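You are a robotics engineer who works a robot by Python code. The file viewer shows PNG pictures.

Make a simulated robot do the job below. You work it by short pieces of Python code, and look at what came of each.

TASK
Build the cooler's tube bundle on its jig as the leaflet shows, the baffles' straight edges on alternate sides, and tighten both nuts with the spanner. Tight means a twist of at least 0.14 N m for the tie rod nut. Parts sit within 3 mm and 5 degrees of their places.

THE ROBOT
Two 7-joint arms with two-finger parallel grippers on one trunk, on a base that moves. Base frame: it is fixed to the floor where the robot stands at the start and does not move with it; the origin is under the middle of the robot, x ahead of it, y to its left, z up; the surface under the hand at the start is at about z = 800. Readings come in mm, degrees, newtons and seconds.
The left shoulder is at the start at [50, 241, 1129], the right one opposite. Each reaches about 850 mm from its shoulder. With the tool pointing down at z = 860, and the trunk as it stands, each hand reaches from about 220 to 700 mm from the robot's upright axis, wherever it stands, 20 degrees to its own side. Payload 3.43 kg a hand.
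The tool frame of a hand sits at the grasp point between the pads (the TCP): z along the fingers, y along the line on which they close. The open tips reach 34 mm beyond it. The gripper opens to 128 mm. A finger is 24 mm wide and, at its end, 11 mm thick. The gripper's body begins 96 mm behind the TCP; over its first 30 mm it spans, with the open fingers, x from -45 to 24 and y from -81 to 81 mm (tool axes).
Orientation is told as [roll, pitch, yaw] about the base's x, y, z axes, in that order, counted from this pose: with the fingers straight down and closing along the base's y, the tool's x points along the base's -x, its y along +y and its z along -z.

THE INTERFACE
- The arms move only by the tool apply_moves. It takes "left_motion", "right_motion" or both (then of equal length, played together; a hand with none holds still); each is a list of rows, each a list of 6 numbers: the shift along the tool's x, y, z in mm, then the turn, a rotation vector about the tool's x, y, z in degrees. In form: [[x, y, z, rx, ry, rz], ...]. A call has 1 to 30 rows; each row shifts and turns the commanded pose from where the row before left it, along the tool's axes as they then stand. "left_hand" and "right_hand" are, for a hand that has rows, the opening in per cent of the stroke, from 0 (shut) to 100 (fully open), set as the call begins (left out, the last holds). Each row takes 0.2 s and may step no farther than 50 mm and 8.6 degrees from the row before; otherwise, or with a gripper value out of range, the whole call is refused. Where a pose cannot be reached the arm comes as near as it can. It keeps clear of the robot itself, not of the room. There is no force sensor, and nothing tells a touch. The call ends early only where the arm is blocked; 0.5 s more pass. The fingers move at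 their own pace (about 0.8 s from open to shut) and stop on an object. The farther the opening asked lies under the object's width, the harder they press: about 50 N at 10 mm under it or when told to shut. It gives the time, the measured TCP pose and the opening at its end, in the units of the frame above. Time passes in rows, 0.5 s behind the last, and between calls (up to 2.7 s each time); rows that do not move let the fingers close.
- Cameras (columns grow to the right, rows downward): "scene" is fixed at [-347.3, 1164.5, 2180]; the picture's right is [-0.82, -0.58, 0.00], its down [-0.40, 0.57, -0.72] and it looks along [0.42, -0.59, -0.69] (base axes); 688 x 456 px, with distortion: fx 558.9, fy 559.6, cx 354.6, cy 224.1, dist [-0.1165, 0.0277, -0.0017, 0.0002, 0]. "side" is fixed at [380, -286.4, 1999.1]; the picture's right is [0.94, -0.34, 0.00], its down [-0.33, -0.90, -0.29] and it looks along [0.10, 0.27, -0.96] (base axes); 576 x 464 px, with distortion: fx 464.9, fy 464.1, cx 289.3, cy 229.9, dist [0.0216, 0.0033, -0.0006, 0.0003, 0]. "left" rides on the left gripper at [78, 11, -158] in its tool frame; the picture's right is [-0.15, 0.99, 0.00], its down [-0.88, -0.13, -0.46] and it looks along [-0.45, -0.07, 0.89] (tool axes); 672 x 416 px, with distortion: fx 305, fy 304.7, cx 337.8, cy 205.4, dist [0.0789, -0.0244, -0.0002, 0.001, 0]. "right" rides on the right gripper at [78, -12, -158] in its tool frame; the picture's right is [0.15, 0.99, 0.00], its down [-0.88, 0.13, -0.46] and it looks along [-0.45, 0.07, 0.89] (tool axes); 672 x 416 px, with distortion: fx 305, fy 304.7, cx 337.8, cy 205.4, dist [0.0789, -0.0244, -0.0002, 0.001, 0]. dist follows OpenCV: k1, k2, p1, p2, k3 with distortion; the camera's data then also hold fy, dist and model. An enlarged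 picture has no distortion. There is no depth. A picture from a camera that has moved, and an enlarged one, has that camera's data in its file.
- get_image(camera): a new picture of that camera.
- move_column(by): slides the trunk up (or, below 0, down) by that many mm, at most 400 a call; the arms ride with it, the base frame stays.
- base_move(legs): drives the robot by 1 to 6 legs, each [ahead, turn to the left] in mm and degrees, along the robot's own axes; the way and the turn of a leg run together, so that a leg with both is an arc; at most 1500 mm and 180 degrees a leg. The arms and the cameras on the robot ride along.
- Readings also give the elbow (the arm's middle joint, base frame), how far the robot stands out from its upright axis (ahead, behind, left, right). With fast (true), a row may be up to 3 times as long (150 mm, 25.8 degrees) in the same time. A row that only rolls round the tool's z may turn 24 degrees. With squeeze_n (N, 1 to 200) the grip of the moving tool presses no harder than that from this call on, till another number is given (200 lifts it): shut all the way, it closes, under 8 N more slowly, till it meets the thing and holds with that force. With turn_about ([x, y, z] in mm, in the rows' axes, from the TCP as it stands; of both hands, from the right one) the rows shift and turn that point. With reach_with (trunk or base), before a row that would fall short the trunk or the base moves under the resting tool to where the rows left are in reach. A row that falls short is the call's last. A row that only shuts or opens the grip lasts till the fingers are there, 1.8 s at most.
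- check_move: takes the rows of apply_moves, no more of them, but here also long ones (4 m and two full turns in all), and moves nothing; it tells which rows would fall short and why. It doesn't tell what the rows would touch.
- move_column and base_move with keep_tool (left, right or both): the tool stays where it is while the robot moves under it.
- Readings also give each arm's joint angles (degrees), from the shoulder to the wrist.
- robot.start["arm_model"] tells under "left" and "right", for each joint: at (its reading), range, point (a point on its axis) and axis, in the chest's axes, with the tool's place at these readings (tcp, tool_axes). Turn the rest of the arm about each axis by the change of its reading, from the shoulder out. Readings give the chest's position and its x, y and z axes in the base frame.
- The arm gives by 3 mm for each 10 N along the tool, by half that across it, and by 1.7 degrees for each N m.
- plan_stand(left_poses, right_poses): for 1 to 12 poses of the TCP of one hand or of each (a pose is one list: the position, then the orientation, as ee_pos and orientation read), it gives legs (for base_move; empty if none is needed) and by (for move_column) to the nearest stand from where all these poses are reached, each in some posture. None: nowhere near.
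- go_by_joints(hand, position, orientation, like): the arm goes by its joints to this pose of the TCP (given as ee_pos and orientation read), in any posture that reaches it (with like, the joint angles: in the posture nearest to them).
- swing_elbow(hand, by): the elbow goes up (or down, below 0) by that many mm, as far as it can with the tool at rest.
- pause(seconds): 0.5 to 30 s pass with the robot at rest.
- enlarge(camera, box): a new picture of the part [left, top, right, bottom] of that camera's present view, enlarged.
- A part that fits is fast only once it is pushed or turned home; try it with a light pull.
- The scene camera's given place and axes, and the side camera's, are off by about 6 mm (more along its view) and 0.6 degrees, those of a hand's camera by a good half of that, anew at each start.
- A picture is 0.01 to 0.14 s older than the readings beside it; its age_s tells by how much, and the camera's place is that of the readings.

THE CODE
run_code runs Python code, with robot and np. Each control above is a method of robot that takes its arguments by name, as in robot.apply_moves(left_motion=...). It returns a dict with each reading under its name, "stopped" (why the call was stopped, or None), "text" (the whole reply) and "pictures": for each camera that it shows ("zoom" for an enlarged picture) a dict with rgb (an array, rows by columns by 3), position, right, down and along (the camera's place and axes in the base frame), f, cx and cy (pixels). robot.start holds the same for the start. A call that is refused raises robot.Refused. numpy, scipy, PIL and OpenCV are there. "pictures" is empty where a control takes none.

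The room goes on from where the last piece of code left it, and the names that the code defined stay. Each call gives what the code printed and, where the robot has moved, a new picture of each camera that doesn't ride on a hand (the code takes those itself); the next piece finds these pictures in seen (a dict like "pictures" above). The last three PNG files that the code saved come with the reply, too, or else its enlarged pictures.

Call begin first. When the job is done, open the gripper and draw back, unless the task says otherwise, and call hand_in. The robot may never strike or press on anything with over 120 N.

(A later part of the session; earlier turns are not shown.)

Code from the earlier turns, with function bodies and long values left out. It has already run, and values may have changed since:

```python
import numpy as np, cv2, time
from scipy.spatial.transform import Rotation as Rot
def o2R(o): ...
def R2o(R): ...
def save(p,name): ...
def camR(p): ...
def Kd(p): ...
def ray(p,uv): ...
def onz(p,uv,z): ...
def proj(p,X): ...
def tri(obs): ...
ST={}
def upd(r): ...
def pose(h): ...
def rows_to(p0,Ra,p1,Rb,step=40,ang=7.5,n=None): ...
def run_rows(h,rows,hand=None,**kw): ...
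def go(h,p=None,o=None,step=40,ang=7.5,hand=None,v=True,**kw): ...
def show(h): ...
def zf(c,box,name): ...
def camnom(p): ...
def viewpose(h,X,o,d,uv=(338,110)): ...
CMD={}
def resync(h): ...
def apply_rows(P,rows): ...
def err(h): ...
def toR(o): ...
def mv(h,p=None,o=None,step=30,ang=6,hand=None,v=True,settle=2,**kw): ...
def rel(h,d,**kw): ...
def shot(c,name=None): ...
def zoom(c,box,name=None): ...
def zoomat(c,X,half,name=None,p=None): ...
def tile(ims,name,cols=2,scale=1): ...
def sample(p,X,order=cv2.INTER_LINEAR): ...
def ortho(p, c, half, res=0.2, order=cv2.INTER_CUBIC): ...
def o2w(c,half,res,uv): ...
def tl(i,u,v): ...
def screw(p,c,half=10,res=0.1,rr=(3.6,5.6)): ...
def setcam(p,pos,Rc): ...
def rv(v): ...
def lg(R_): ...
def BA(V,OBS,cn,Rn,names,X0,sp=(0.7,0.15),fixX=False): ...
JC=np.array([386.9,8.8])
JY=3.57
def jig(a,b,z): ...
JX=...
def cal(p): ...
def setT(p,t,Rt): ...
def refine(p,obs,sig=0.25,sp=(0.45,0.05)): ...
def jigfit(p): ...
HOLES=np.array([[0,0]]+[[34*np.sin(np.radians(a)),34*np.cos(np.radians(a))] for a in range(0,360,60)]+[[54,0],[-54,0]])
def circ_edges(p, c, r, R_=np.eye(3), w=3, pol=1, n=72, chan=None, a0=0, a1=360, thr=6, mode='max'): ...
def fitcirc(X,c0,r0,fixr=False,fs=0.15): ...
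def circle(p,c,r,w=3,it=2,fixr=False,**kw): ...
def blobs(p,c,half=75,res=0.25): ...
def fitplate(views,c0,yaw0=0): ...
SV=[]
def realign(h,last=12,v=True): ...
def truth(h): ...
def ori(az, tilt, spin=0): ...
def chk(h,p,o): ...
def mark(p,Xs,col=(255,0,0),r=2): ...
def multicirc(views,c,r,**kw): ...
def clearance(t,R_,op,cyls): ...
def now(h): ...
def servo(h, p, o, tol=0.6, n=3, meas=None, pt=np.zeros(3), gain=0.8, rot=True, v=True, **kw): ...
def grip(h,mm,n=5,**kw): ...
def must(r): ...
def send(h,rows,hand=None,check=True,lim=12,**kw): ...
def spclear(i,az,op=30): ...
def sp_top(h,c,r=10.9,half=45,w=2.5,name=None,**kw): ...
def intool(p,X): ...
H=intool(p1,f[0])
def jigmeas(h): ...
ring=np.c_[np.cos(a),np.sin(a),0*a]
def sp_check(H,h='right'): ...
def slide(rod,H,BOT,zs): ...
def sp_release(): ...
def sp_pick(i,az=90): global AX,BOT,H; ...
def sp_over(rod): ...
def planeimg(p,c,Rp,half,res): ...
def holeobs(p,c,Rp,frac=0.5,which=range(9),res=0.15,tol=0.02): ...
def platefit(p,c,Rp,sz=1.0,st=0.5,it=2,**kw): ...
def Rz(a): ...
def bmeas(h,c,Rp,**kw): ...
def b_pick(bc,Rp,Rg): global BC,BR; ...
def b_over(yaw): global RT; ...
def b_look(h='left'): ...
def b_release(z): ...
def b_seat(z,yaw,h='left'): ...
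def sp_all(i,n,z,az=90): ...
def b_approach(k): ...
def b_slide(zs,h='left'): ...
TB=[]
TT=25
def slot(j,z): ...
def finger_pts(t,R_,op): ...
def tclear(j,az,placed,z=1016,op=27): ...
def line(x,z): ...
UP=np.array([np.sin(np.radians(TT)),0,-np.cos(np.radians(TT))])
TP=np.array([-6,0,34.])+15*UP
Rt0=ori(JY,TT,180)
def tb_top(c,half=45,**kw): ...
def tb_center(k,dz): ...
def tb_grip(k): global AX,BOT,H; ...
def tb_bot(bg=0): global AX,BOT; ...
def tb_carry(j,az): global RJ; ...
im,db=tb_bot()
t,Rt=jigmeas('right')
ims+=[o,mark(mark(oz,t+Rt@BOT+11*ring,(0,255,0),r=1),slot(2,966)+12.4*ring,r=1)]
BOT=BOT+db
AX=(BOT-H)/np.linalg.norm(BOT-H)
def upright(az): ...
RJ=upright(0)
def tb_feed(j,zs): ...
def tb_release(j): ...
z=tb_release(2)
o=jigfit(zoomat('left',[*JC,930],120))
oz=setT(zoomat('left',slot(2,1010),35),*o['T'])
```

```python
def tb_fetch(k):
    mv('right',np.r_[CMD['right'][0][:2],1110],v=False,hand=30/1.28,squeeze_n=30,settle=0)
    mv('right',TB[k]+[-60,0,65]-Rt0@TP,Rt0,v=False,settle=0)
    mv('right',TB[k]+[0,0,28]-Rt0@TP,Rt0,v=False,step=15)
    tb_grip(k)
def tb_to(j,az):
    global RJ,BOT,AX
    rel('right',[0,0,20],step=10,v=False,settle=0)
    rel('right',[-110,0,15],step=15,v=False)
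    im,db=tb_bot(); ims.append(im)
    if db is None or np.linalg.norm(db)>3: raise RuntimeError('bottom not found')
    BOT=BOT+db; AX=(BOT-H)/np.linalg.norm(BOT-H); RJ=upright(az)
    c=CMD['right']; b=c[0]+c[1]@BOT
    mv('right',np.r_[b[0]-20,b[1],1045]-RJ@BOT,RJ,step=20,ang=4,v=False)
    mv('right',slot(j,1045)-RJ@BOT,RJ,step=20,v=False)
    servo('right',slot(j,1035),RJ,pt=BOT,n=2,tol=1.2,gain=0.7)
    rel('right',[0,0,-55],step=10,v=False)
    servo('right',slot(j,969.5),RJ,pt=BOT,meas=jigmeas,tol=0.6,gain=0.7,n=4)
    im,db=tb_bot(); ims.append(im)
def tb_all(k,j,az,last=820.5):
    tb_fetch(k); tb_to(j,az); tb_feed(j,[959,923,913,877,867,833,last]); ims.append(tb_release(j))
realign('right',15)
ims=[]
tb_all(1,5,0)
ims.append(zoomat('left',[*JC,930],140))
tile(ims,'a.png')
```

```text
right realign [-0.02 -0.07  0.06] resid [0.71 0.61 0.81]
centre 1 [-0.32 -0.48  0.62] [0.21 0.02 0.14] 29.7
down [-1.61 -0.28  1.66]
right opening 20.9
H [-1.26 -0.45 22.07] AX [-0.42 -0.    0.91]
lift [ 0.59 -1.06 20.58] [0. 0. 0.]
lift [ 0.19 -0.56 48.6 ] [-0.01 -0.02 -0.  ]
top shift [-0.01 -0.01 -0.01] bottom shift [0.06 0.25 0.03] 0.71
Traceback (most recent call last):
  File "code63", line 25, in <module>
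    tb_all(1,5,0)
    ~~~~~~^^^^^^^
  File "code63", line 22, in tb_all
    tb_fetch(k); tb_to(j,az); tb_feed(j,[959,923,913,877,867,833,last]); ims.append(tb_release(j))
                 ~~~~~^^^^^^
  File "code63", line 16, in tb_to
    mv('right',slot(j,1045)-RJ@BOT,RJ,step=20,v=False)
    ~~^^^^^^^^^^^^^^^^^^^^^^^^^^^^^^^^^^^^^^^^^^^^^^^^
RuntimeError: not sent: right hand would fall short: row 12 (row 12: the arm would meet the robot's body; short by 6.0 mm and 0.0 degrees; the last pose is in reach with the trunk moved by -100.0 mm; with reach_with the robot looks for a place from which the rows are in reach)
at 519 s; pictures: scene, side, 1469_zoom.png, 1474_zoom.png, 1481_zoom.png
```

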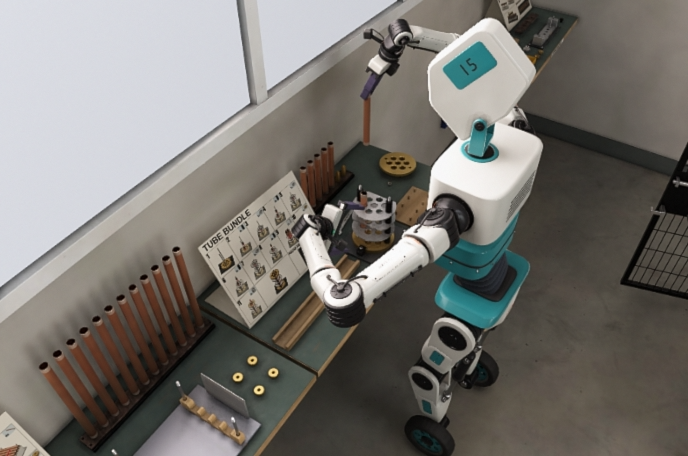

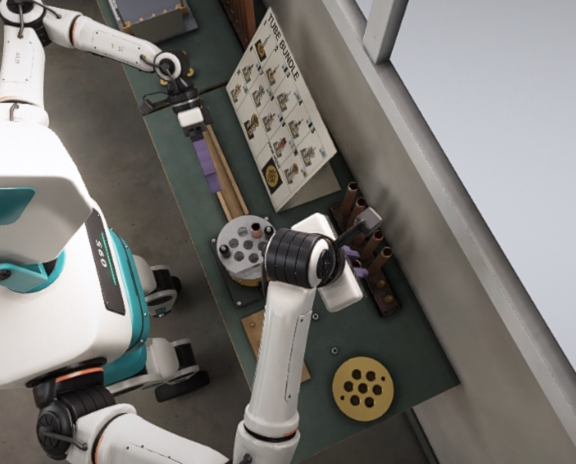

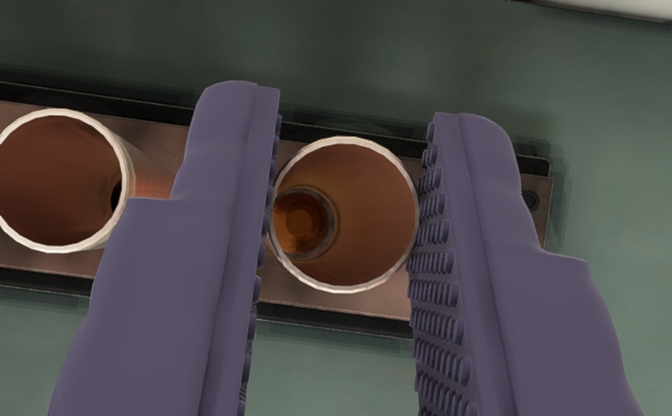

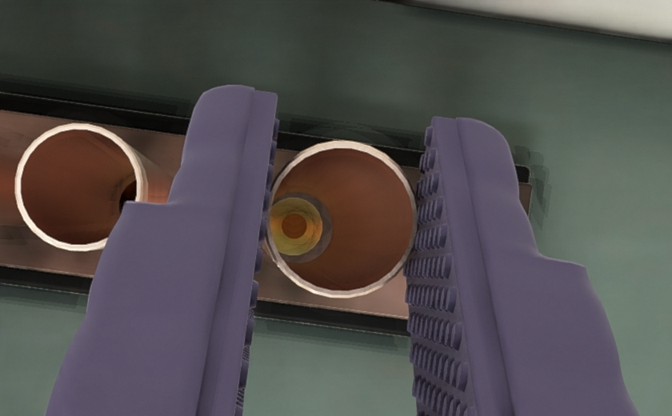

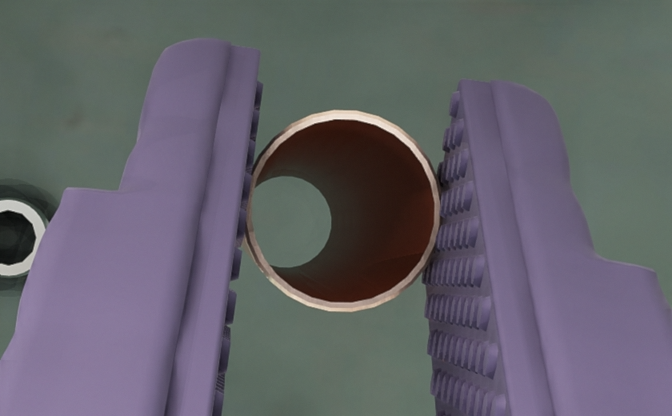

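```python
print([(az,float(round(tclear(5,az,[2],z=1019),1))) for az in range(0,136,15)])
for az in (90,105,120):
    R_=upright(az); print(az,chk('right',slot(5,1045)-R_@BOT,R_)[:160])
for j,az in ((1,0),(4,0),(3,60),(6,60),(0,60)):
    R_=upright(az); print(j,az,chk('right',slot(j,1045)-R_@BOT,R_)[:160])
```

```text
[(0, 3.2), (15, -1.3), (30, -6.0), (45, -6.1), (60, -5.7), (75, -6.9), (90, -3.3), (105, 1.4), (120, 3.4), (135, 5.7)]
90 every row is in reach
105 every row is in reach
120 every row is in reach
1 0 every row is in reach
4 0 every row is in reach
3 60 every row is in reach
6 60 every row is in reach
0 60 every row is in reach
at 519 s; pictures: scene, side
```

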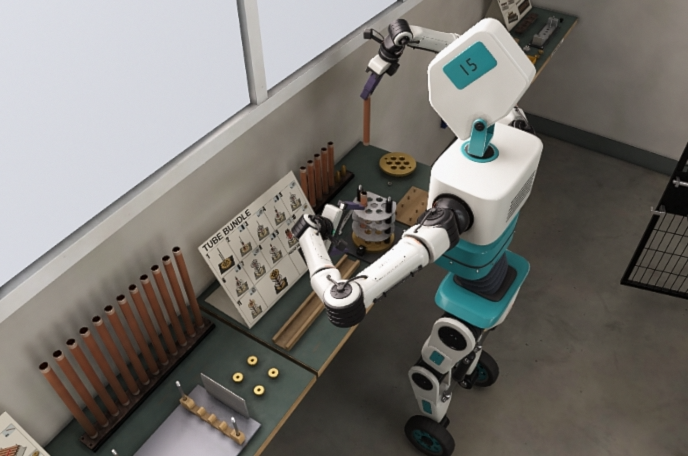

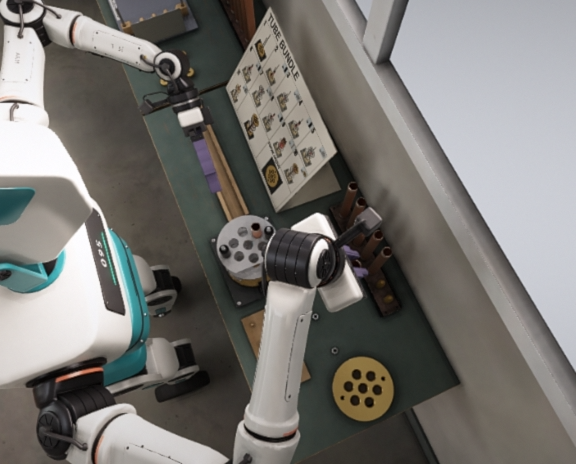

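```python
def tb_over(j,az):
    global RJ
    RJ=upright(az)
    mv('right',slot(j,1045)-RJ@BOT,RJ,step=20,ang=5,v=False)
    servo('right',slot(j,1035),RJ,pt=BOT,n=2,tol=1.2,gain=0.7)
    rel('right',[0,0,-55],step=10,v=False)
    servo('right',slot(j,969.5),RJ,pt=BOT,meas=jigmeas,tol=0.6,gain=0.7,n=4)
    im,db=tb_bot(); ims.append(im)
def tb_to(j,az):
    global RJ,BOT,AX
    rel('right',[0,0,20],step=10,v=False,settle=0)
    rel('right',[-110,0,15],step=15,v=False)
    im,db=tb_bot(); ims.append(im)
    if db is None or np.linalg.norm(db)>3: raise RuntimeError('bottom not found')
    BOT=BOT+db; AX=(BOT-H)/np.linalg.norm(BOT-H); RJ=upright(0)
    c=CMD['right']; b=c[0]+c[1]@BOT
    mv('right',np.r_[b[0]-20,b[1],1045]-RJ@BOT,RJ,step=20,ang=4,v=False)
    tb_over(j,az)
tb_over(5,122); tb_feed(5,[959,923,913,877,867,833,820.5]); ims.append(tb_release(5))
ims.append(zoomat('left',[*JC,930],140))
tile(ims,'a.png')
```

```text
right servo 2 err [-1.19  0.45 -0.75] [0.06 0.16 0.26] q [105  22 -65  89 -55 103 -44]
right servo 3 err [ 0.09 -0.36 -0.33] [-0.19 -0.11 -0.05] q [ 99  25 -68  97 -59  97 -45]
top shift [-0.53  0.21 -0.24] bottom shift [-0.08  0.08 -0.04] 0.54
bottom [  0.49  -0.57 959.66] top [ 0.09 -0.96] err [ 0.3  -0.71  0.29] in-hand [-0.51  0.22 -0.24] 10.39
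Traceback (most recent call last):
  File "code65", line 20, in <module>
    tb_over(5,122); tb_feed(5,[959,923,913,877,867,833,820.5]); ims.append(tb_release(5))
                    ~~~~~~~^^^^^^^^^^^^^^^^^^^^^^^^^^^^^^^^^^^
  File "code61", line 14, in tb_feed
    if np.linalg.norm(d)>0.8 or b[2]-zt>2.3 or f[1]>10.05: raise RuntimeError('resistance')
                                                           ^^^^^^^^^^^^^^^^^^^^^^^^^^^^^^^^
RuntimeError: resistance
at 532 s; pictures: scene, side, 1516_zoom.png, 1519_zoom.png, 1525_zoom.png
```

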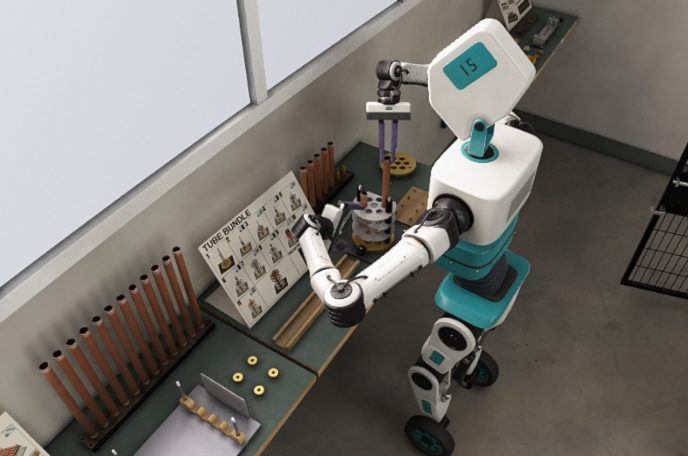

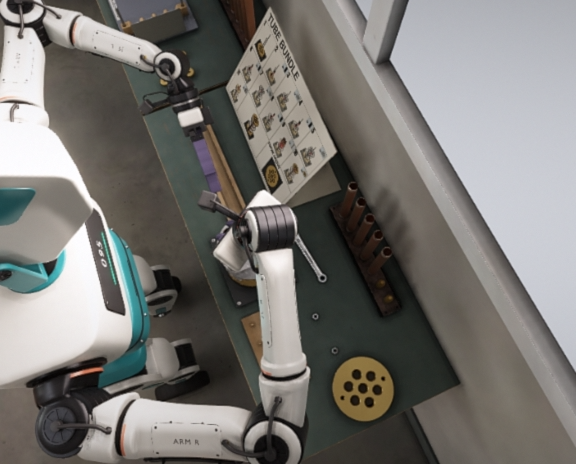

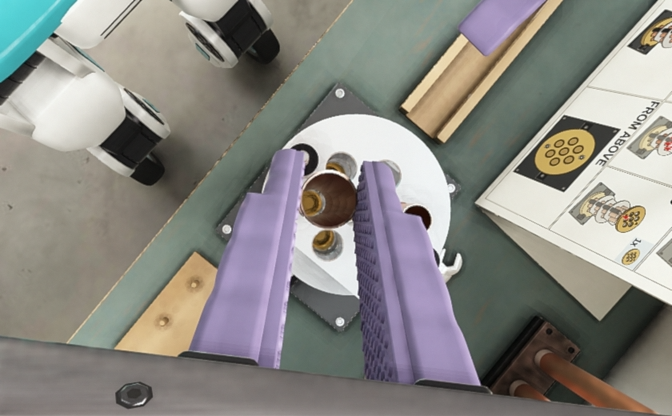

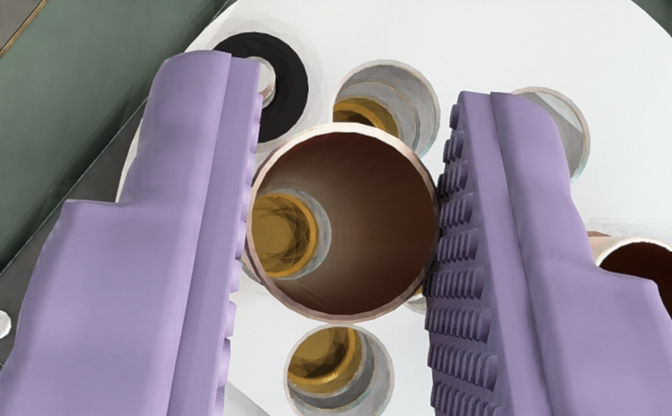

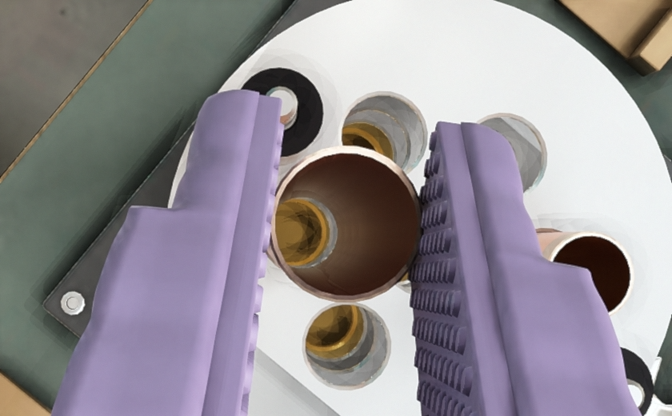

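```python
def tb_feed(j,zs):
    for zt in zs:
        t,Rt=now('right'); b=t+Rt@BOT; top=t+Rt@H
        lat=(slot(j,0)-top)[:2]; lat=lat*0.5 if (np.linalg.norm(lat)>0.9 and b[2]<962) else lat*0
        rel('right',np.r_[lat,zt-b[2]],step=3 if b[2]-zt<16 else 8,v=False)
        t,Rt=now('right'); p=cal(zoomat('right',t+Rt@H,45)); t,Rt=p['T']; b=t+Rt@BOT
        f=circle(p,t+Rt@H,9.9,pol=1,w=0.7,thr=6,it=1)
        d=intool(p,f[0])-H
        print('bottom',b-slot(j,0),'top',(t+Rt@H-slot(j,0))[:2],'err',err('right')[0],'in-hand',d,round(f[1],2),round(f[2],2))
        if np.linalg.norm(d)>0.4 or b[2]-zt>2.5 or f[1]>10.03: raise RuntimeError('resistance')
tb_feed(5,[923,913,877,867,833,820.5]); ims.append(tb_release(5))
ims.append(zoomat('left',[*JC,930],140))
tile(ims,'a.png')
```

```text
bottom [ -1.18  -0.11 922.87] top [-1.2   0.46] err [-1.46  0.41  0.05] in-hand [-0.05 -0.01 -0.02] 9.91 0.89
bottom [  0.01   0.62 911.92] top [0.37 1.08] err [ 0.24  1.24 -1.39] in-hand [-0.06 -0.   -0.03] 9.91 0.92
bottom [ -0.25  -0.89 877.71] top [-0.47 -0.27] err [-0.37  0.58 -0.17] in-hand [-0.06 -0.02 -0.03] 9.91 0.9
bottom [ -0.15  -0.48 866.49] top [ 0.09 -0.48] err [ 0.23  0.28 -0.75] in-hand [-0.06 -0.   -0.03] 9.91 0.9
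bottom [ -0.92   0.1  832.39] top [-1.03  0.05] err [-0.77  0.68 -1.66] in-hand [-0.06 -0.01 -0.03] 9.91 0.85
bottom [  0.98   0.46 819.63] top [1.42 0.56] err [ 1.01  1.81 -2.47] in-hand [-0.06 -0.03 -0.03] 9.91 0.85
right opening 27.0
top [   0.77   -0.22 1016.  ] (np.float64(9.946144694717029), 1.0)
at 544 s; pictures: scene, side, a.png
```

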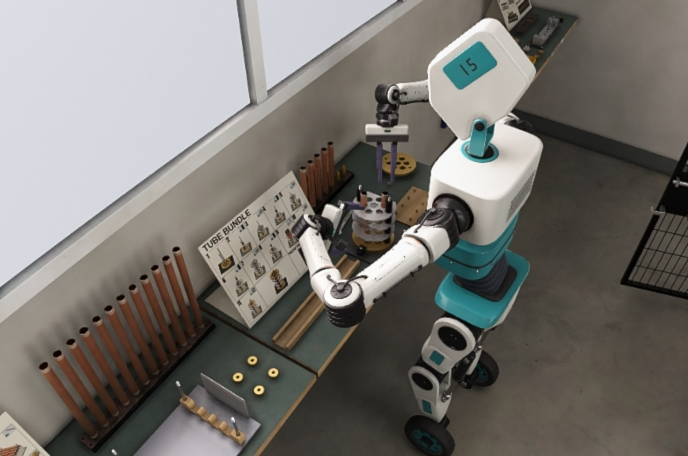

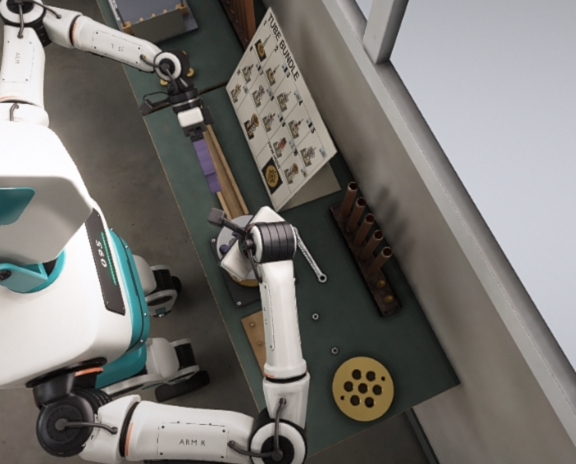

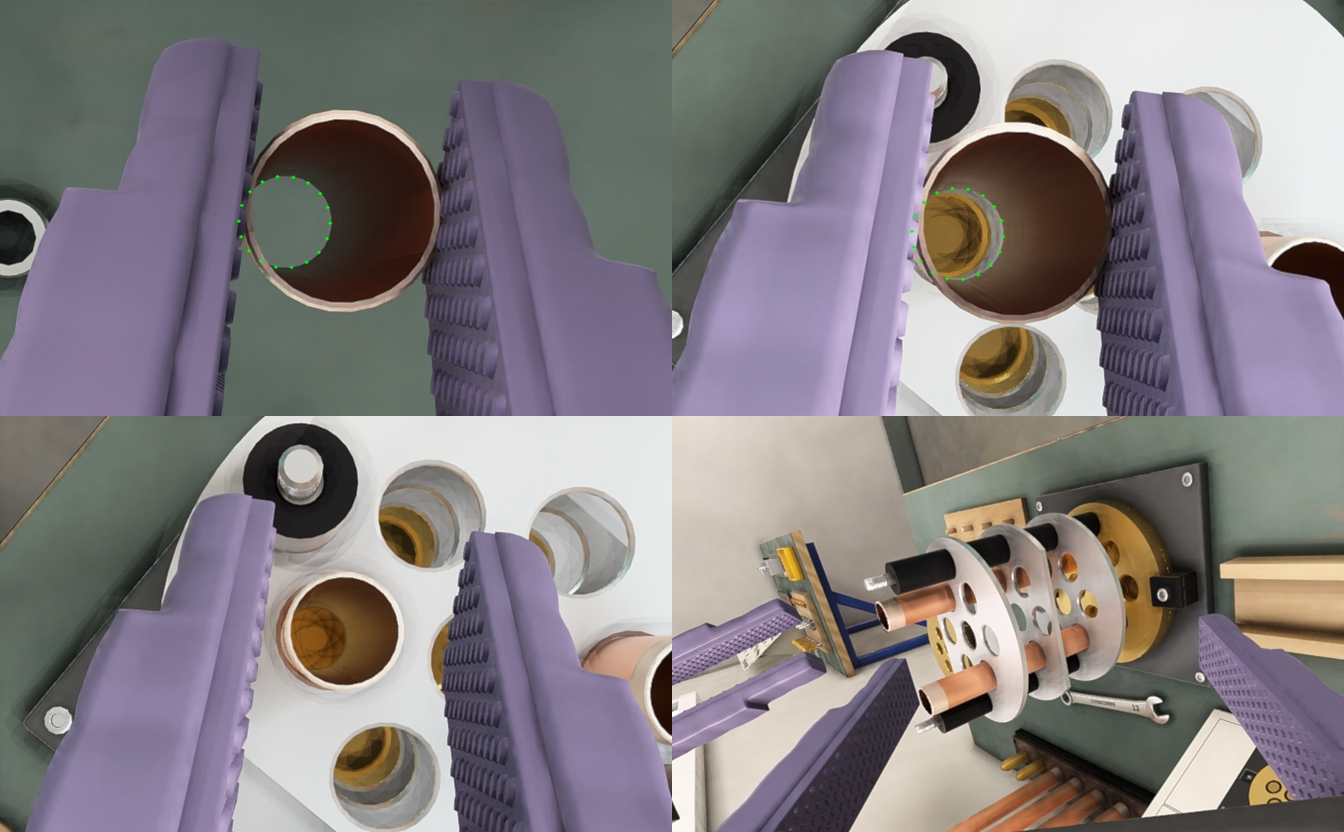

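```python
ims=[]
tb_all(2,1,0); tb_all(3,4,0)
tile(ims,'a.png',3,0.6)
```

```text
centre 1 [-0.29  0.43 -0.51] [0.13 0.17 0.15] 29.9
down [-1.44 -0.88  1.58]
right opening 20.7
H [-1.05 -0.38 21.9 ] AX [-0.42 -0.    0.91]
lift [ 0.24  0.37 19.6 ] [-0.01  0.   -0.  ]
lift [-1.08  1.4  48.6 ] [-0.01 -0.02 -0.01]
top shift [-0.02 -0.03 -0.01] bottom shift [-0.12 -0.48 -0.05] 0.75
right servo 2 err [0.35 1.7  0.48] [ 0.11  0.06 -0.05] q [127   7 -79  97 -76  99  89]
right servo 4 err [ 0.19  0.19 -0.59] [ 0.1   0.18 -0.11] q [122   7 -84 105 -82  93  96]
top shift [-0.01 -0.03 -0.01] bottom shift [0.02 0.09 0.01] 0.6
bottom [  0.52   0.26 959.84] top [ 0.67 -0.05] err [-1.17  1.11 -2.53] in-hand [ 0.01 -0.03  0.  ] 9.94 0.99
bottom [  1.     0.83 922.01] top [1.65 0.35] err [ 0.33  1.41 -2.8 ] in-hand [-0.   -0.02 -0.  ] 9.93 1.0
bottom [  0.52   1.16 912.99] top [0.67 0.82] err [-0.34  2.08 -2.58] in-hand [ 0.   -0.02  0.  ] 9.93 1.0
bottom [ -0.71  -0.5  876.97] top [-0.24 -0.86] err [-1.31  0.59 -2.7 ] in-hand [ 0.   -0.02  0.  ] 9.93 1.0
bottom [  0.68  -0.76 867.9 ] top [-0.25 -0.51] err [-0.61  1.09 -2.12] in-hand [-0.   -0.03 -0.  ] 9.94 1.0
bottom [  0.99   0.11 831.83] top [0.33 0.23] err [ 0.39  1.99 -3.03] in-hand [ 0.   -0.02  0.  ] 9.93 1.0
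bottom [  1.22   0.1  820.64] top [ 0.86 -0.72] err [ 0.59  1.09 -3.2 ] in-hand [ 0.02 -0.02  0.01] 9.93 1.0
right opening 26.9
top [  -0.19   -0.53 1016.  ] (np.float64(9.958059040348774), 1.0)
centre 1 [ 0.3  -0.09 -0.45] [0.09 0.12 0.04] 30.1
down [-0.76 -0.92  1.52]
right opening 20.9
H [-0.43 -0.4  21.93] AX [-0.42 -0.    0.91]
lift [ 0.97  0.19 18.95] [ 0.   -0.01  0.  ]
lift [ 0.27 -0.09 47.31] [ 0.01 -0.    0.01]
top shift [-0.01 -0.   -0.01] bottom shift [-0.31 -0.5  -0.15] 0.62
right servo 1 err [-0.06  0.52 -0.84] [-0.22 -0.18 -0.04] q [130  19 -83 107 -73  96  86]
right servo 2 err [-0.21 -0.17  0.49] [ 0.08  0.16 -0.02] q [125  21 -87 116 -79  90  92]
top shift [-0.01 -0.01 -0.01] bottom shift [-0.01  0.08 -0.  ] 0.6
bottom [  1.01   1.58 958.92] top [1.46 1.11] err [-0.96  2.69 -2.47] in-hand [-0.   -0.02 -0.  ] 9.93 0.99
bottom [ -0.11   0.58 923.82] top [0.52 0.25] err [-1.63  2.65 -1.15] in-hand [ 0.   -0.01  0.  ] 9.93 1.0
bottom [  1.19   0.34 911.52] top [ 1.62 -0.29] err [-0.03  2.25 -2.93] in-hand [ 0.   -0.02  0.  ] 9.93 1.0
bottom [ -0.     0.5  877.75] top [-0.2   0.11] err [-1.02  1.1  -3.31] in-hand [ 0.   -0.01  0.  ] 9.93 0.99
bottom [  0.1    1.77 866.41] top [-0.06  1.83] err [-1.42  3.8  -2.56] in-hand [-0.   -0.02 -0.  ] 9.93 0.99
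bottom [  1.41   0.16 832.53] top [ 1.41 -0.78] err [-0.35  1.52 -3.64] in-hand [-0.   -0.02 -0.  ] 9.93 1.0
bottom [  1.35   0.96 821.87] top [1.84 0.32] err [ 1.25  2.33 -1.91] in-hand [ 0.   -0.02  0.  ] 9.93 1.0
right opening 26.7
top [   0.07   -0.51 1016.  ] (np.float64(9.971769081868606), 1.0)
at 620 s; pictures: scene, side, a.png
```

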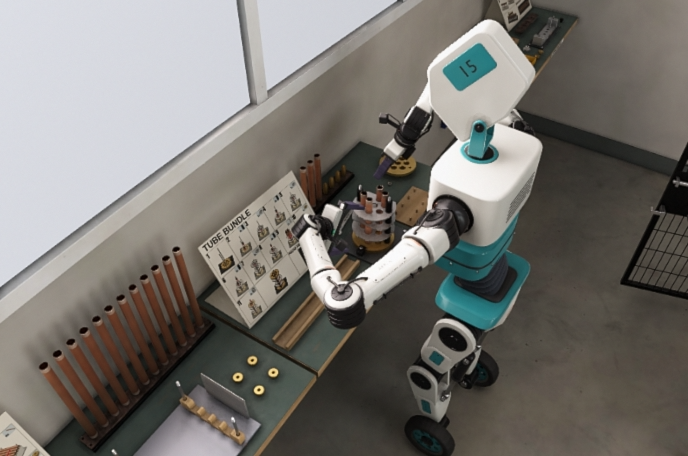

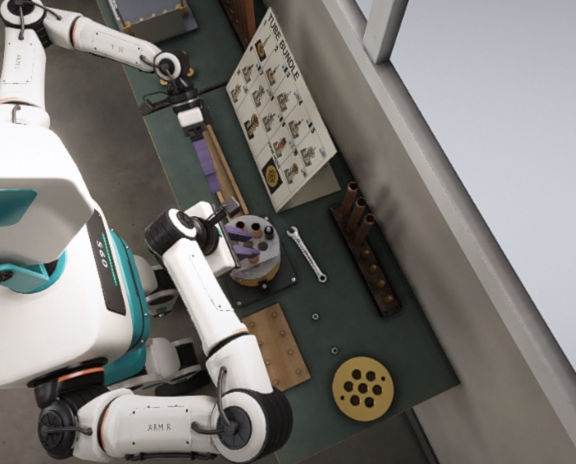

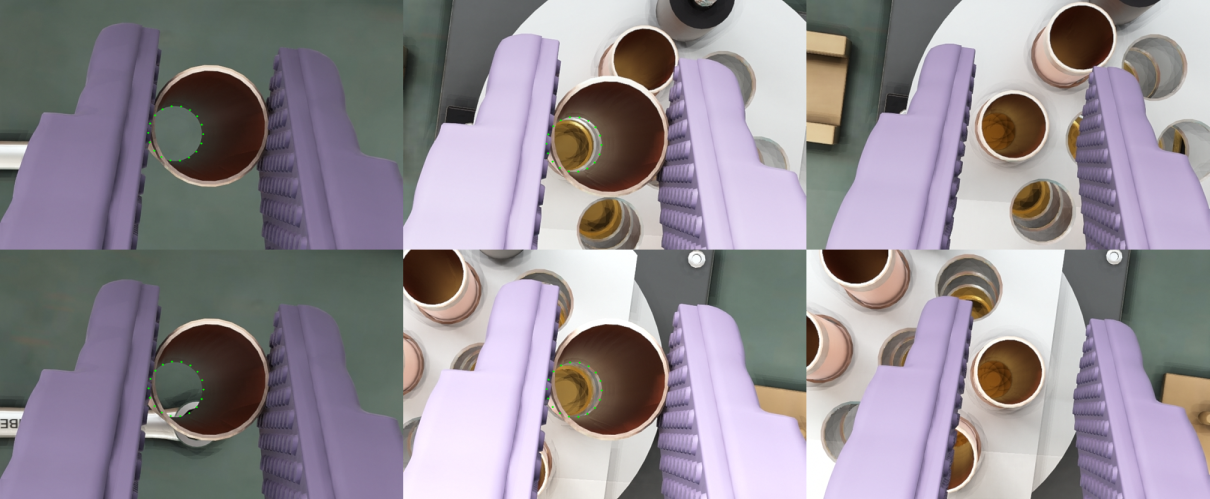

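```python
print(tclear(3,60,[1,2,4,5],z=1021),tclear(6,60,[1,2,3,4,5],z=1021))
ims=[]
tb_all(4,3,60,last=821.5); tb_all(5,6,60,last=821)
tile(ims,'a.png',3,0.6)
```

```text
2.1527243752095337 2.152724375209491
centre 1 [-0.85 -0.13 -1.1 ] [ 0.13 -0.01  0.04] 29.5
down [ 0.48 -0.26 -0.72]
right opening 21.3
H [ 0.29 -0.43 19.56] AX [-0.42 -0.    0.91]
lift [ 0.53 -0.37 19.65] [-0.01  0.   -0.  ]
lift [-0.9   0.97 50.55] [-0.01 -0.01 -0.  ]
top shift [-0.02 -0.01 -0.01] bottom shift [ 0.15 -0.85  0.07] 0.74
right servo 2 err [-0.83 -0.49 -0.08] [0.03 0.09 0.16] q [116  29 -76 100 -68  87  15]
right servo 2 err [-0.09  0.13 -0.06] [-0.01  0.08 -0.17] q [111  32 -80 108 -74  80  18]
top shift [-0.03 -0.01 -0.02] bottom shift [-0.85 -1.27 -0.4 ] 0.29
bottom [  0.74   0.75 957.61] top [1.57 0.37] err [ 1.23  3.09 -4.5 ] in-hand [-0.03 -0.02 -0.01] 9.89 1.0
bottom [ -0.39   0.63 921.83] top [-0.23  0.27] err [-0.59  3.07 -6.09] in-hand [-0.03 -0.01 -0.01] 9.89 1.0
bottom [  0.67   0.56 913.09] top [0.79 0.11] err [ 1.31  3.37 -5.66] in-hand [-0.03 -0.03 -0.01] 9.89 1.0
bottom [ -0.15   0.52 878.85] top [-0.11 -0.23] err [ 0.61  2.67 -2.98] in-hand [-0.03 -0.02 -0.01] 9.89 1.0
bottom [  0.39   0.25 866.76] top [ 0.1  -0.38] err [ 0.21  1.77 -3.53] in-hand [-0.03 -0.02 -0.02] 9.89 1.0
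bottom [ -0.16   0.68 833.07] top [0.5 0.1] err [ 1.01  2.77 -3.27] in-hand [-0.03 -0.04 -0.01] 9.89 1.0
bottom [  0.61   0.3  821.05] top [ 0.64 -0.73] err [ 0.51  1.77 -4.3 ] in-hand [-0.03 -0.02 -0.01] 9.89 1.0
right opening 26.8
top [   0.56   -0.09 1016.  ] (np.float64(9.94192149783682), 1.0)
centre 1 [-0.83 -0.01  0.16] [-0.12  0.15  0.31] 29.8
down [-1.27 -0.44 -1.55]
right opening 20.9
H [-0.92 -0.47 18.86] AX [-0.43  0.    0.91]
lift [-0.16  0.68 20.4 ] [0.   0.01 0.  ]
lift [-1.46  1.25 50.4 ] [0.01 0.   0.  ]
top shift [-0.01  0.01 -0.  ] bottom shift [-0.15 -0.21 -0.07] 0.71
right servo 2 err [ 1.2   0.31 -0.82] [ 0.25 -0.13  0.04] q [113  24 -67 108 -70  89  29]
right servo 4 err [-0.21 -1.51  0.16] [-0.11 -0.14 -0.06] q [108  26 -73 117 -77  83  32]
top shift [-0.01  0.01 -0.  ] bottom shift [-0.12 -1.78 -0.06] 0.28
bottom [ -0.13  -0.09 958.36] top [-0.49 -0.31] err [-0.32  1.95 -3.7 ] in-hand [-0.01  0.01 -0.  ] 9.91 1.0
bottom [  0.63  -0.02 922.75] top [ 0.46 -0.32] err [-0.42  1.85 -4.25] in-hand [-0.    0.01 -0.  ] 9.91 1.0
bottom [  0.7    0.77 912.12] top [0.   0.63] err [-0.42  3.65 -4.6 ] in-hand [-0.    0.01 -0.  ] 9.92 1.0
bottom [ -0.83   0.37 877.26] top [-1.44  0.92] err [-1.02  3.85 -4.38] in-hand [-0.01  0.01 -0.  ] 9.92 1.0
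bottom [  0.26   0.56 868.4 ] top [-0.08  0.79] err [-0.24  3.91 -3.72] in-hand [0.   0.01 0.  ] 9.92 1.0
bottom [  0.53   1.12 832.14] top [-0.06 -0.03] err [-1.04  2.31 -3.92] in-hand [-0.    0.01 -0.  ] 9.92 1.0
bottom [  0.66   0.24 821.67] top [1.2  0.13] err [ 0.66  3.41 -3.99] in-hand [-0.01  0.01 -0.01] 9.91 1.0
right opening 26.4
top [   0.18   -0.2  1016.  ] (np.float64(9.952363848699685), 1.0)
at 696 s; pictures: scene, side, a.png
```

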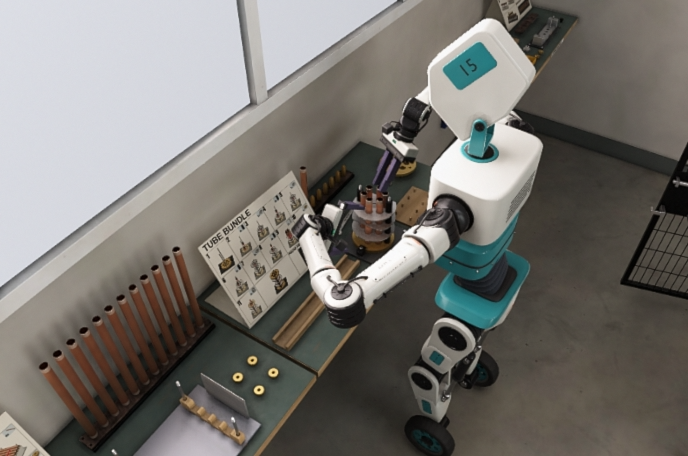

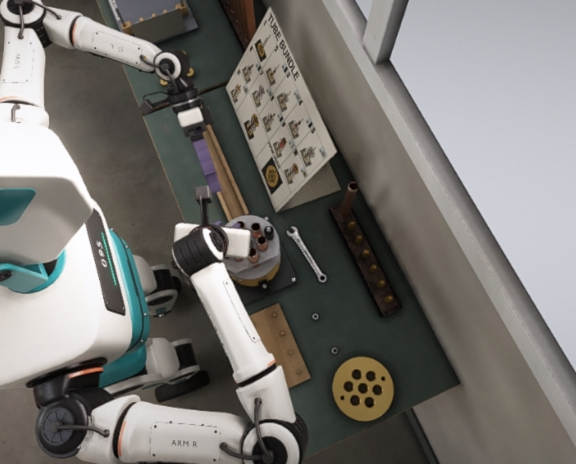

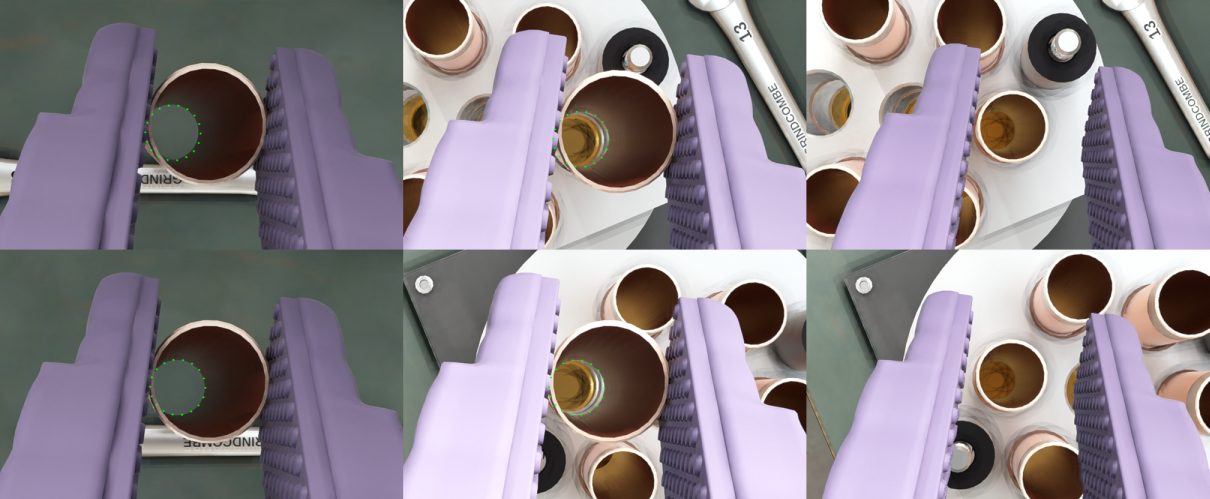

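```python
realign('right',15)
TP=np.array([-6,0,34.])+11*UP
ims=[]
tb_fetch(6); tb_to(0,60)
low=(RJ@(np.array([-12,0,34.])-BOT))[2]; last=1017.3+2.5-low; print('release with bottom at',last)
tb_feed(0,[959,923,913,877,867,last+6,last])
ims.append(zoomat('left',[*JC,1000],70))
tile(ims,'a.png',2)
```

```text
right realign [-0.18 -0.2  -0.04] resid [0.56 1.   0.6 ]
centre 1 [-0.3   0.32 -0.64] [-0.32  0.19  0.11] 29.5
down [-0.35 -0.62 -0.27]
right opening 20.7
H [-1.71 -0.51 23.76] AX [-0.43  0.01  0.9 ]
lift [-0.29  0.52 20.03] [0.01 0.   0.  ]
lift [-0.06  1.   51.33] [ 0.   -0.01  0.  ]
top shift [-0.01  0.   -0.  ] bottom shift [ 0.4  -0.31  0.19] 0.76
right servo 2 err [-0.52  0.45 -0.59] [0.33 0.19 0.1 ] q [108  24 -63 104 -73  94  24]
right servo 4 err [ 0.57  0.65 -0.17] [-0.11 -0.07  0.14] q [102  27 -67 112 -80  89  26]
top shift [-0.02  0.01 -0.01] bottom shift [-0.21 -0.98 -0.1 ] 0.39
release with bottom at 833.4467753213736
bottom [  0.55   1.38 959.8 ] top [0.39 1.73] err [-0.04  0.81  0.05] in-hand [-0.01 -0.01 -0.  ] 9.88 1.0
bottom [  0.34   0.12 922.83] top [-0.14 -0.07] err [-0.25 -1.13 -0.35] in-hand [-0.01  0.   -0.01] 9.88 1.0
bottom [  0.03   1.15 913.96] top [-0.12  1.17] err [0.15 0.47 0.38] in-hand [-0.01 -0.   -0.  ] 9.88 1.0
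bottom [  0.88  -0.44 876.66] top [ 0.82 -0.49] err [ 0.79 -0.34  0.44] in-hand [-0.01 -0.   -0.01] 9.89 1.0
bottom [ -0.03   1.16 866.56] top [-0.25  1.3 ] err [-0.2   1.61  0.09] in-hand [-0.01  0.   -0.01] 9.89 1.0
bottom [  0.63   0.53 839.08] top [0.15 0.35] err [-0.23  0.97 -0.7 ] in-hand [-0.01  0.01 -0.01] 9.89 1.0
bottom [ -0.09   0.08 834.62] top [-0.52  0.02] err [-0.73  1.47  0.43] in-hand [-0.03  0.   -0.01] 9.89 1.0
at 732 s; pictures: scene, side, a.png
```

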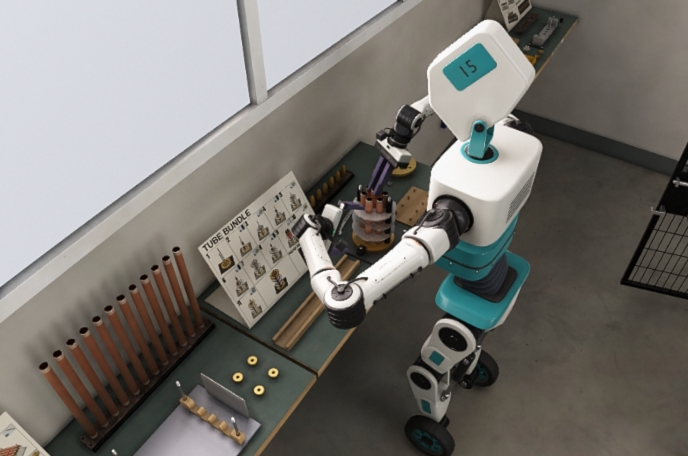

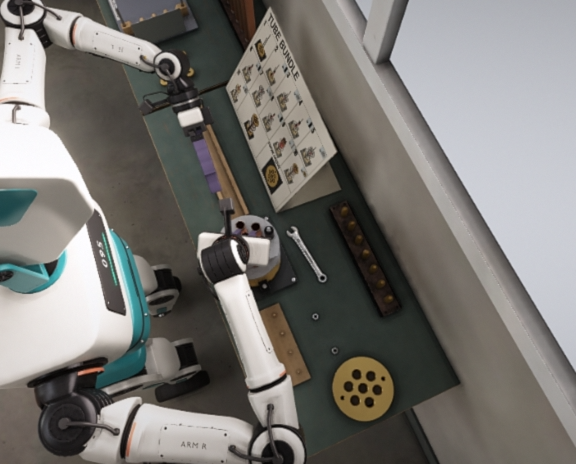

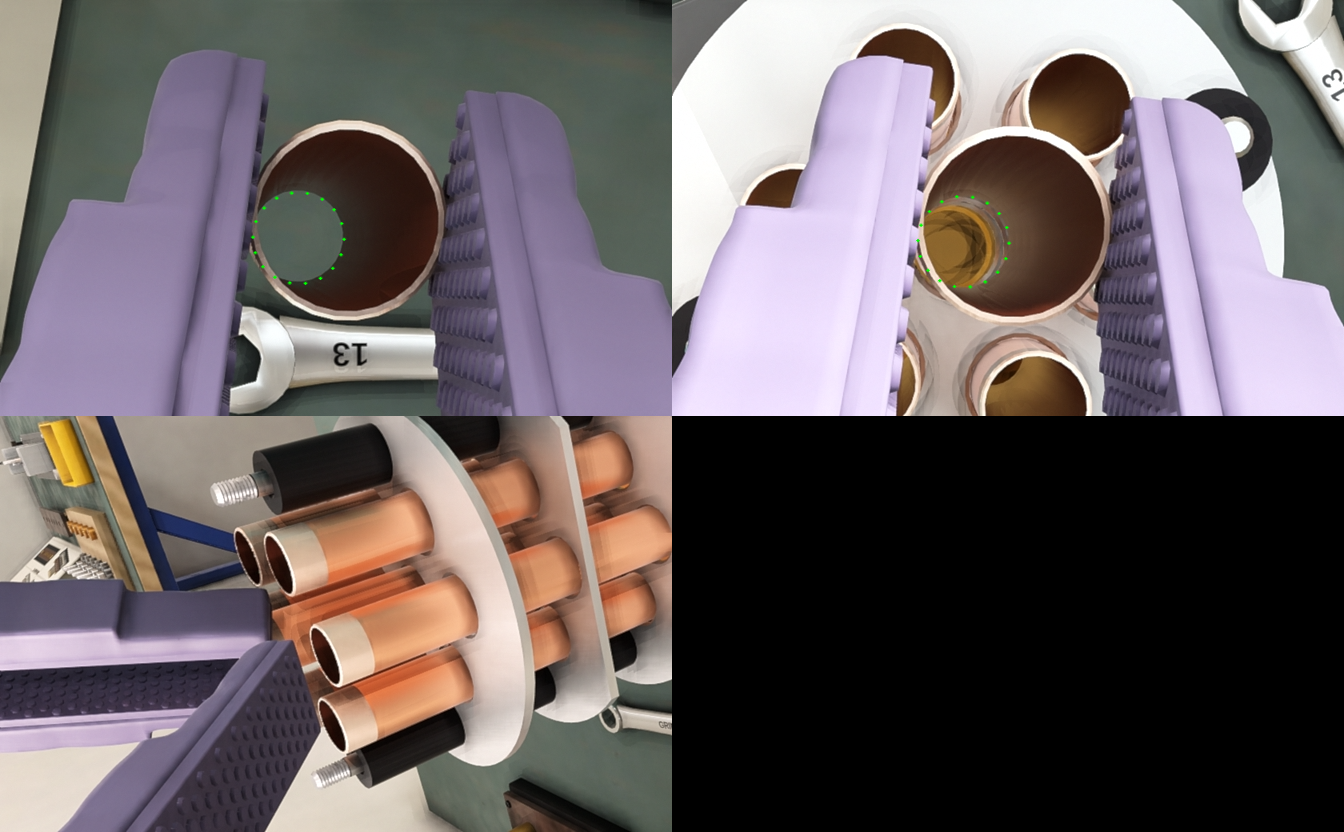

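```python
rel('right',[0,0,-1.5],v=False)
z=tb_release(0)
mv('right',[387,-60,1110],ori(90,30,180),hand=100,squeeze_n=200,settle=4)
mv('left',[370,170,1080],[-45,0,0])
def jz(h,c,half):
    q=jigfit(zoomat(h,[*JC,880],140)); print(h,q.get('fit')); return setT(zoomat(h,c,half),*q['T'])
a_=jz('right',[*JC,1017],85); b_=jz('left',[*JC,1017],70)
for j in range(7):
    c,e,rs=multicirc([a_,b_],slot(j,1017),9.9,pol=1,w=1.2,thr=8); print(j,c-slot(j,0),e,[tuple(map(float,r)) for r in rs])
for n in ('rn','rf'):
    c,e,rs=multicirc([a_,b_],np.r_[JX[n][:2],1008],10.9,pol=0,w=1.5,thr=4); print(n,c-np.r_[JX[n][:2],0],e,[tuple(map(float,r)) for r in rs])
tile([a_,b_],'a.png')
```

```text
right opening 26.9
top [   0.19   -0.   1016.  ] (np.float64(9.942551694729357), 1.0)
right cmd [ 387.  -60. 1110.] [  0.  30. -90.] err [-0.2  0.4 -2.4] [ 0.   0.  -0.1] open 127.8 q [ 84  44 -66 117 -76  81 -16]
left cmd [ 370.  170. 1080.] [-45.   0.   0.] err [-0.8  1.2 -1. ] [ 0.2 -0.1  0.1] open 127.8 q [  76   75  -70  121  -57   66 -140]
right (3, array([ 0.06, -0.67,  0.07, -0.04, -0.  ,  0.01]), np.float64(0.08746899969457562))
left (2, array([-0.52,  0.04, -0.02,  0.  ,  0.02, -0.01]), np.float64(0.08740976385670979))
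0 [   0.19    0.16 1017.45] [0.05, 0.05] [(9.76, 1.0), (9.7, 1.0)]
1 [   0.14    0.01 1017.41] [0.08, 0.08] [(9.76, 1.0), (9.72, 1.0)]
2 [   0.56   -0.03 1017.42] [0.03, 0.03] [(9.76, 1.0), (9.7, 0.99)]
3 [   0.52    0.07 1017.48] [0.0, 0.0] [(9.76, 1.0), (9.67, 1.0)]
4 [   0.21   -0.09 1017.49] [0.03, 0.03] [(9.79, 1.0), (9.69, 0.96)]
5 [   0.61    0.02 1017.49] [0.08, 0.08] [(9.78, 1.0), (9.71, 0.99)]
6 [   0.18   -0.14 1017.41] [0.1, 0.1] [(9.76, 1.0), (9.74, 1.0)]
rn [   0.66   -0.22 1007.38] [0.11, 0.11] [(10.87, 1.0), (10.92, 0.79)]
rf [   0.29    0.03 1007.36] [0.02, 0.02] [(10.86, 0.85), (10.97, 0.64)]
at 739 s; pictures: scene, side, a.png
```

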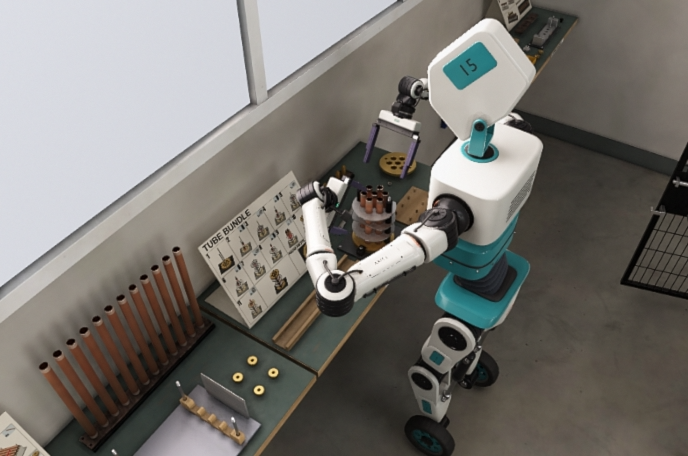

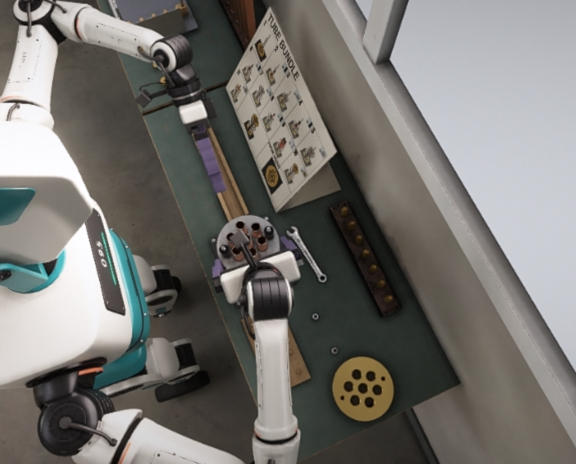

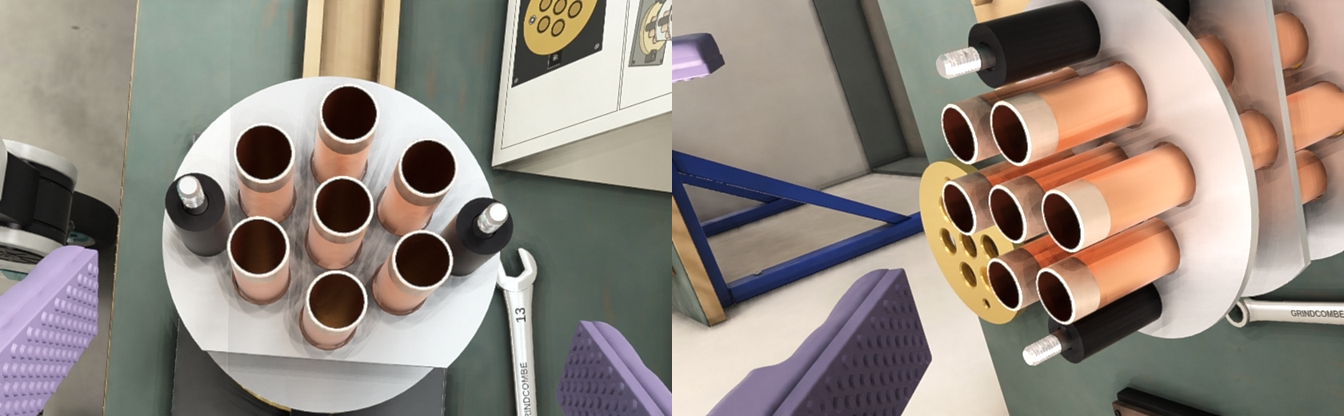

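```python
vs=[SV[2][2],SV[3][2],SV[4][2]]
c0=np.array([533,-381,833.])
Hs=[]
for j in range(9):
    c,e,rs=multicirc(vs,c0+Rz(3.57)@np.r_[HOLES[j],0],12.4 if j<7 else 5.6,pol=0,w=1.5,thr=5); print(j,c,e,[tuple(map(float,r)) for r in rs]); Hs.append(c)
print(multicirc(vs,c0,72,pol=-1,w=3,thr=5))
Rh=Rz(JY)@np.array([[1,0,0],[0,0,-1],[0,1,0.]]).T; print(Rh,R2o(Rh))
```

```text
0 [ 530.48 -382.31  830.59] [0.23, 0.61, 0.45] [(11.48, 0.74), (11.93, 0.67), (11.42, 0.79)]
1 [ 528.41 -348.48  831.34] [0.86, 0.97, 0.47] [(12.75, 0.78), (11.99, 0.65), (11.49, 0.71)]
2 [ 558.48 -363.62  832.78] [0.48, 0.99, 0.6] [(12.5, 0.58), (11.92, 0.69), (12.55, 0.64)]
3 [ 560.96 -397.32  831.42] [0.94, 0.9, 0.5] [(12.61, 0.57), (11.88, 0.72), (11.35, 0.96)]
4 [ 532.43 -415.91  832.43] [0.68, 0.68] [(11.8, 0.68), (12.59, 0.76)]
5 [ 502.46 -400.88  830.65] [0.24, 0.24] [(11.96, 0.58), (11.45, 0.71)]
6 [ 500.47 -367.16  830.71] [0.19, 0.25, 0.17] [(11.37, 0.82), (12.04, 0.58), (11.39, 0.88)]
7 [ 584.69 -379.3   831.77] [0.35, 0.62, 0.3] [(5.66, 0.94), (5.63, 0.76), (5.64, 0.92)]
8 [ 477.05 -385.55  831.24] [0.62, 0.58, 0.33] [(5.69, 0.43), (4.95, 0.58), (4.48, 0.65)]
(array([ 530.91, -382.67,  831.64]), [0.34, 0.64, 0.32], [(np.float64(71.88), 0.72), (np.float64(71.86), 1.0), (np.float64(71.82), 0.88)])
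[[ 1.    0.   -0.06]
 [ 0.06  0.    1.  ]
 [ 0.   -1.    0.  ]] [ -90.      0.   -176.43]
at 739 s; pictures: none, as the robot has not moved
```

```python
SC=np.array([530.9,-382.6,832.])
def hor(az): return Rz(JY+az-90)@np.array([[1,0,0],[0,0,-1],[0,1,0.]]).T
for az in (90,75,60,45):
    R_=hor(az); t=SC-[0,0,5]-R_[:,2]*(47+34); t2=np.r_[JC,1012]-R_[:,2]*(47+34)
    r=robot.plan_stand(right_poses=[list(map(float,np.r_[t,R2o(R_)])),list(map(float,np.r_[t-R_[:,2]*45,R2o(R_)]))]); print(az,t,r['text'])
    r=robot.plan_stand(right_poses=[list(map(float,np.r_[t,R2o(R_)])),list(map(float,np.r_[t2,R2o(R_)]))]); print('   both',r['text'])
print(ST['text'])
```

```text
90 [ 535.94 -463.44  827.  ] legs: [[0.0, -76.0], [309.2, 0.0], [0.0, 76.0]]
by: -300.0
   both legs: [[0.0, -71.6], [237.2, 0.0], [0.0, 71.6]]
by: -300.0
75 [ 514.85 -461.99  827.  ] legs: [[0.0, -63.4], [167.7, 0.0], [0.0, 63.4]]
by: -300.0
   both legs: [[0.0, -63.4], [167.7, 0.0], [0.0, 63.4]]
by: -300.0
60 [ 494.85 -455.13  827.  ] legs: [[0.0, -45.0], [106.1, 0.0], [0.0, 45.0]]
by: -300.0
   both legs: [[0.0, -90.0], [150.0, 0.0], [0.0, 90.0]]
by: -200.0
45 [ 477.3  -443.33  827.  ] legs: []
by: -300.0
   both legs: [[0.0, -90.0], [150.0, 0.0], [0.0, 90.0]]
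by: -100.0
time_s: 739.4
left_ee_pos: [369.2, 171.2, 1079.0]
left_orientation: [-44.8, -0.1, 0.1]
left_opening: 127.8
left_joint angles: [75.9, 75.1, -70.2, 121.3, -57.1, 65.8, -139.6]
left_elbow: [147.2, 539.0, 1207.5]
right_ee_pos: [386.8, -59.3, 1107.7]
right_orientation: [0.0, 30.0, -90.1]
right_opening: 127.8
right_joint angles: [83.8, 43.7, -65.8, 117.0, -76.4, 80.8, -15.8]
right_elbow: [286.2, -438.8, 1211.2]
left joints allow a turn about the tool's z of: [30.0, -320.0]
trunk travel left (down, up): [-395.0, 6.0]
robot x, y, heading: [0.5, -0.5, -0.0]
stands out: [468.0, 280.0, 602.0, 510.0]
chest position: [-0.9, 0.8, 1225.4]
chest axes: [[1.0, 0.0, 0.0], [0.0, 1.0, -0.0002], [0.0, 0.0002, 1.0]]
at 739 s; pictures: scene, side
```

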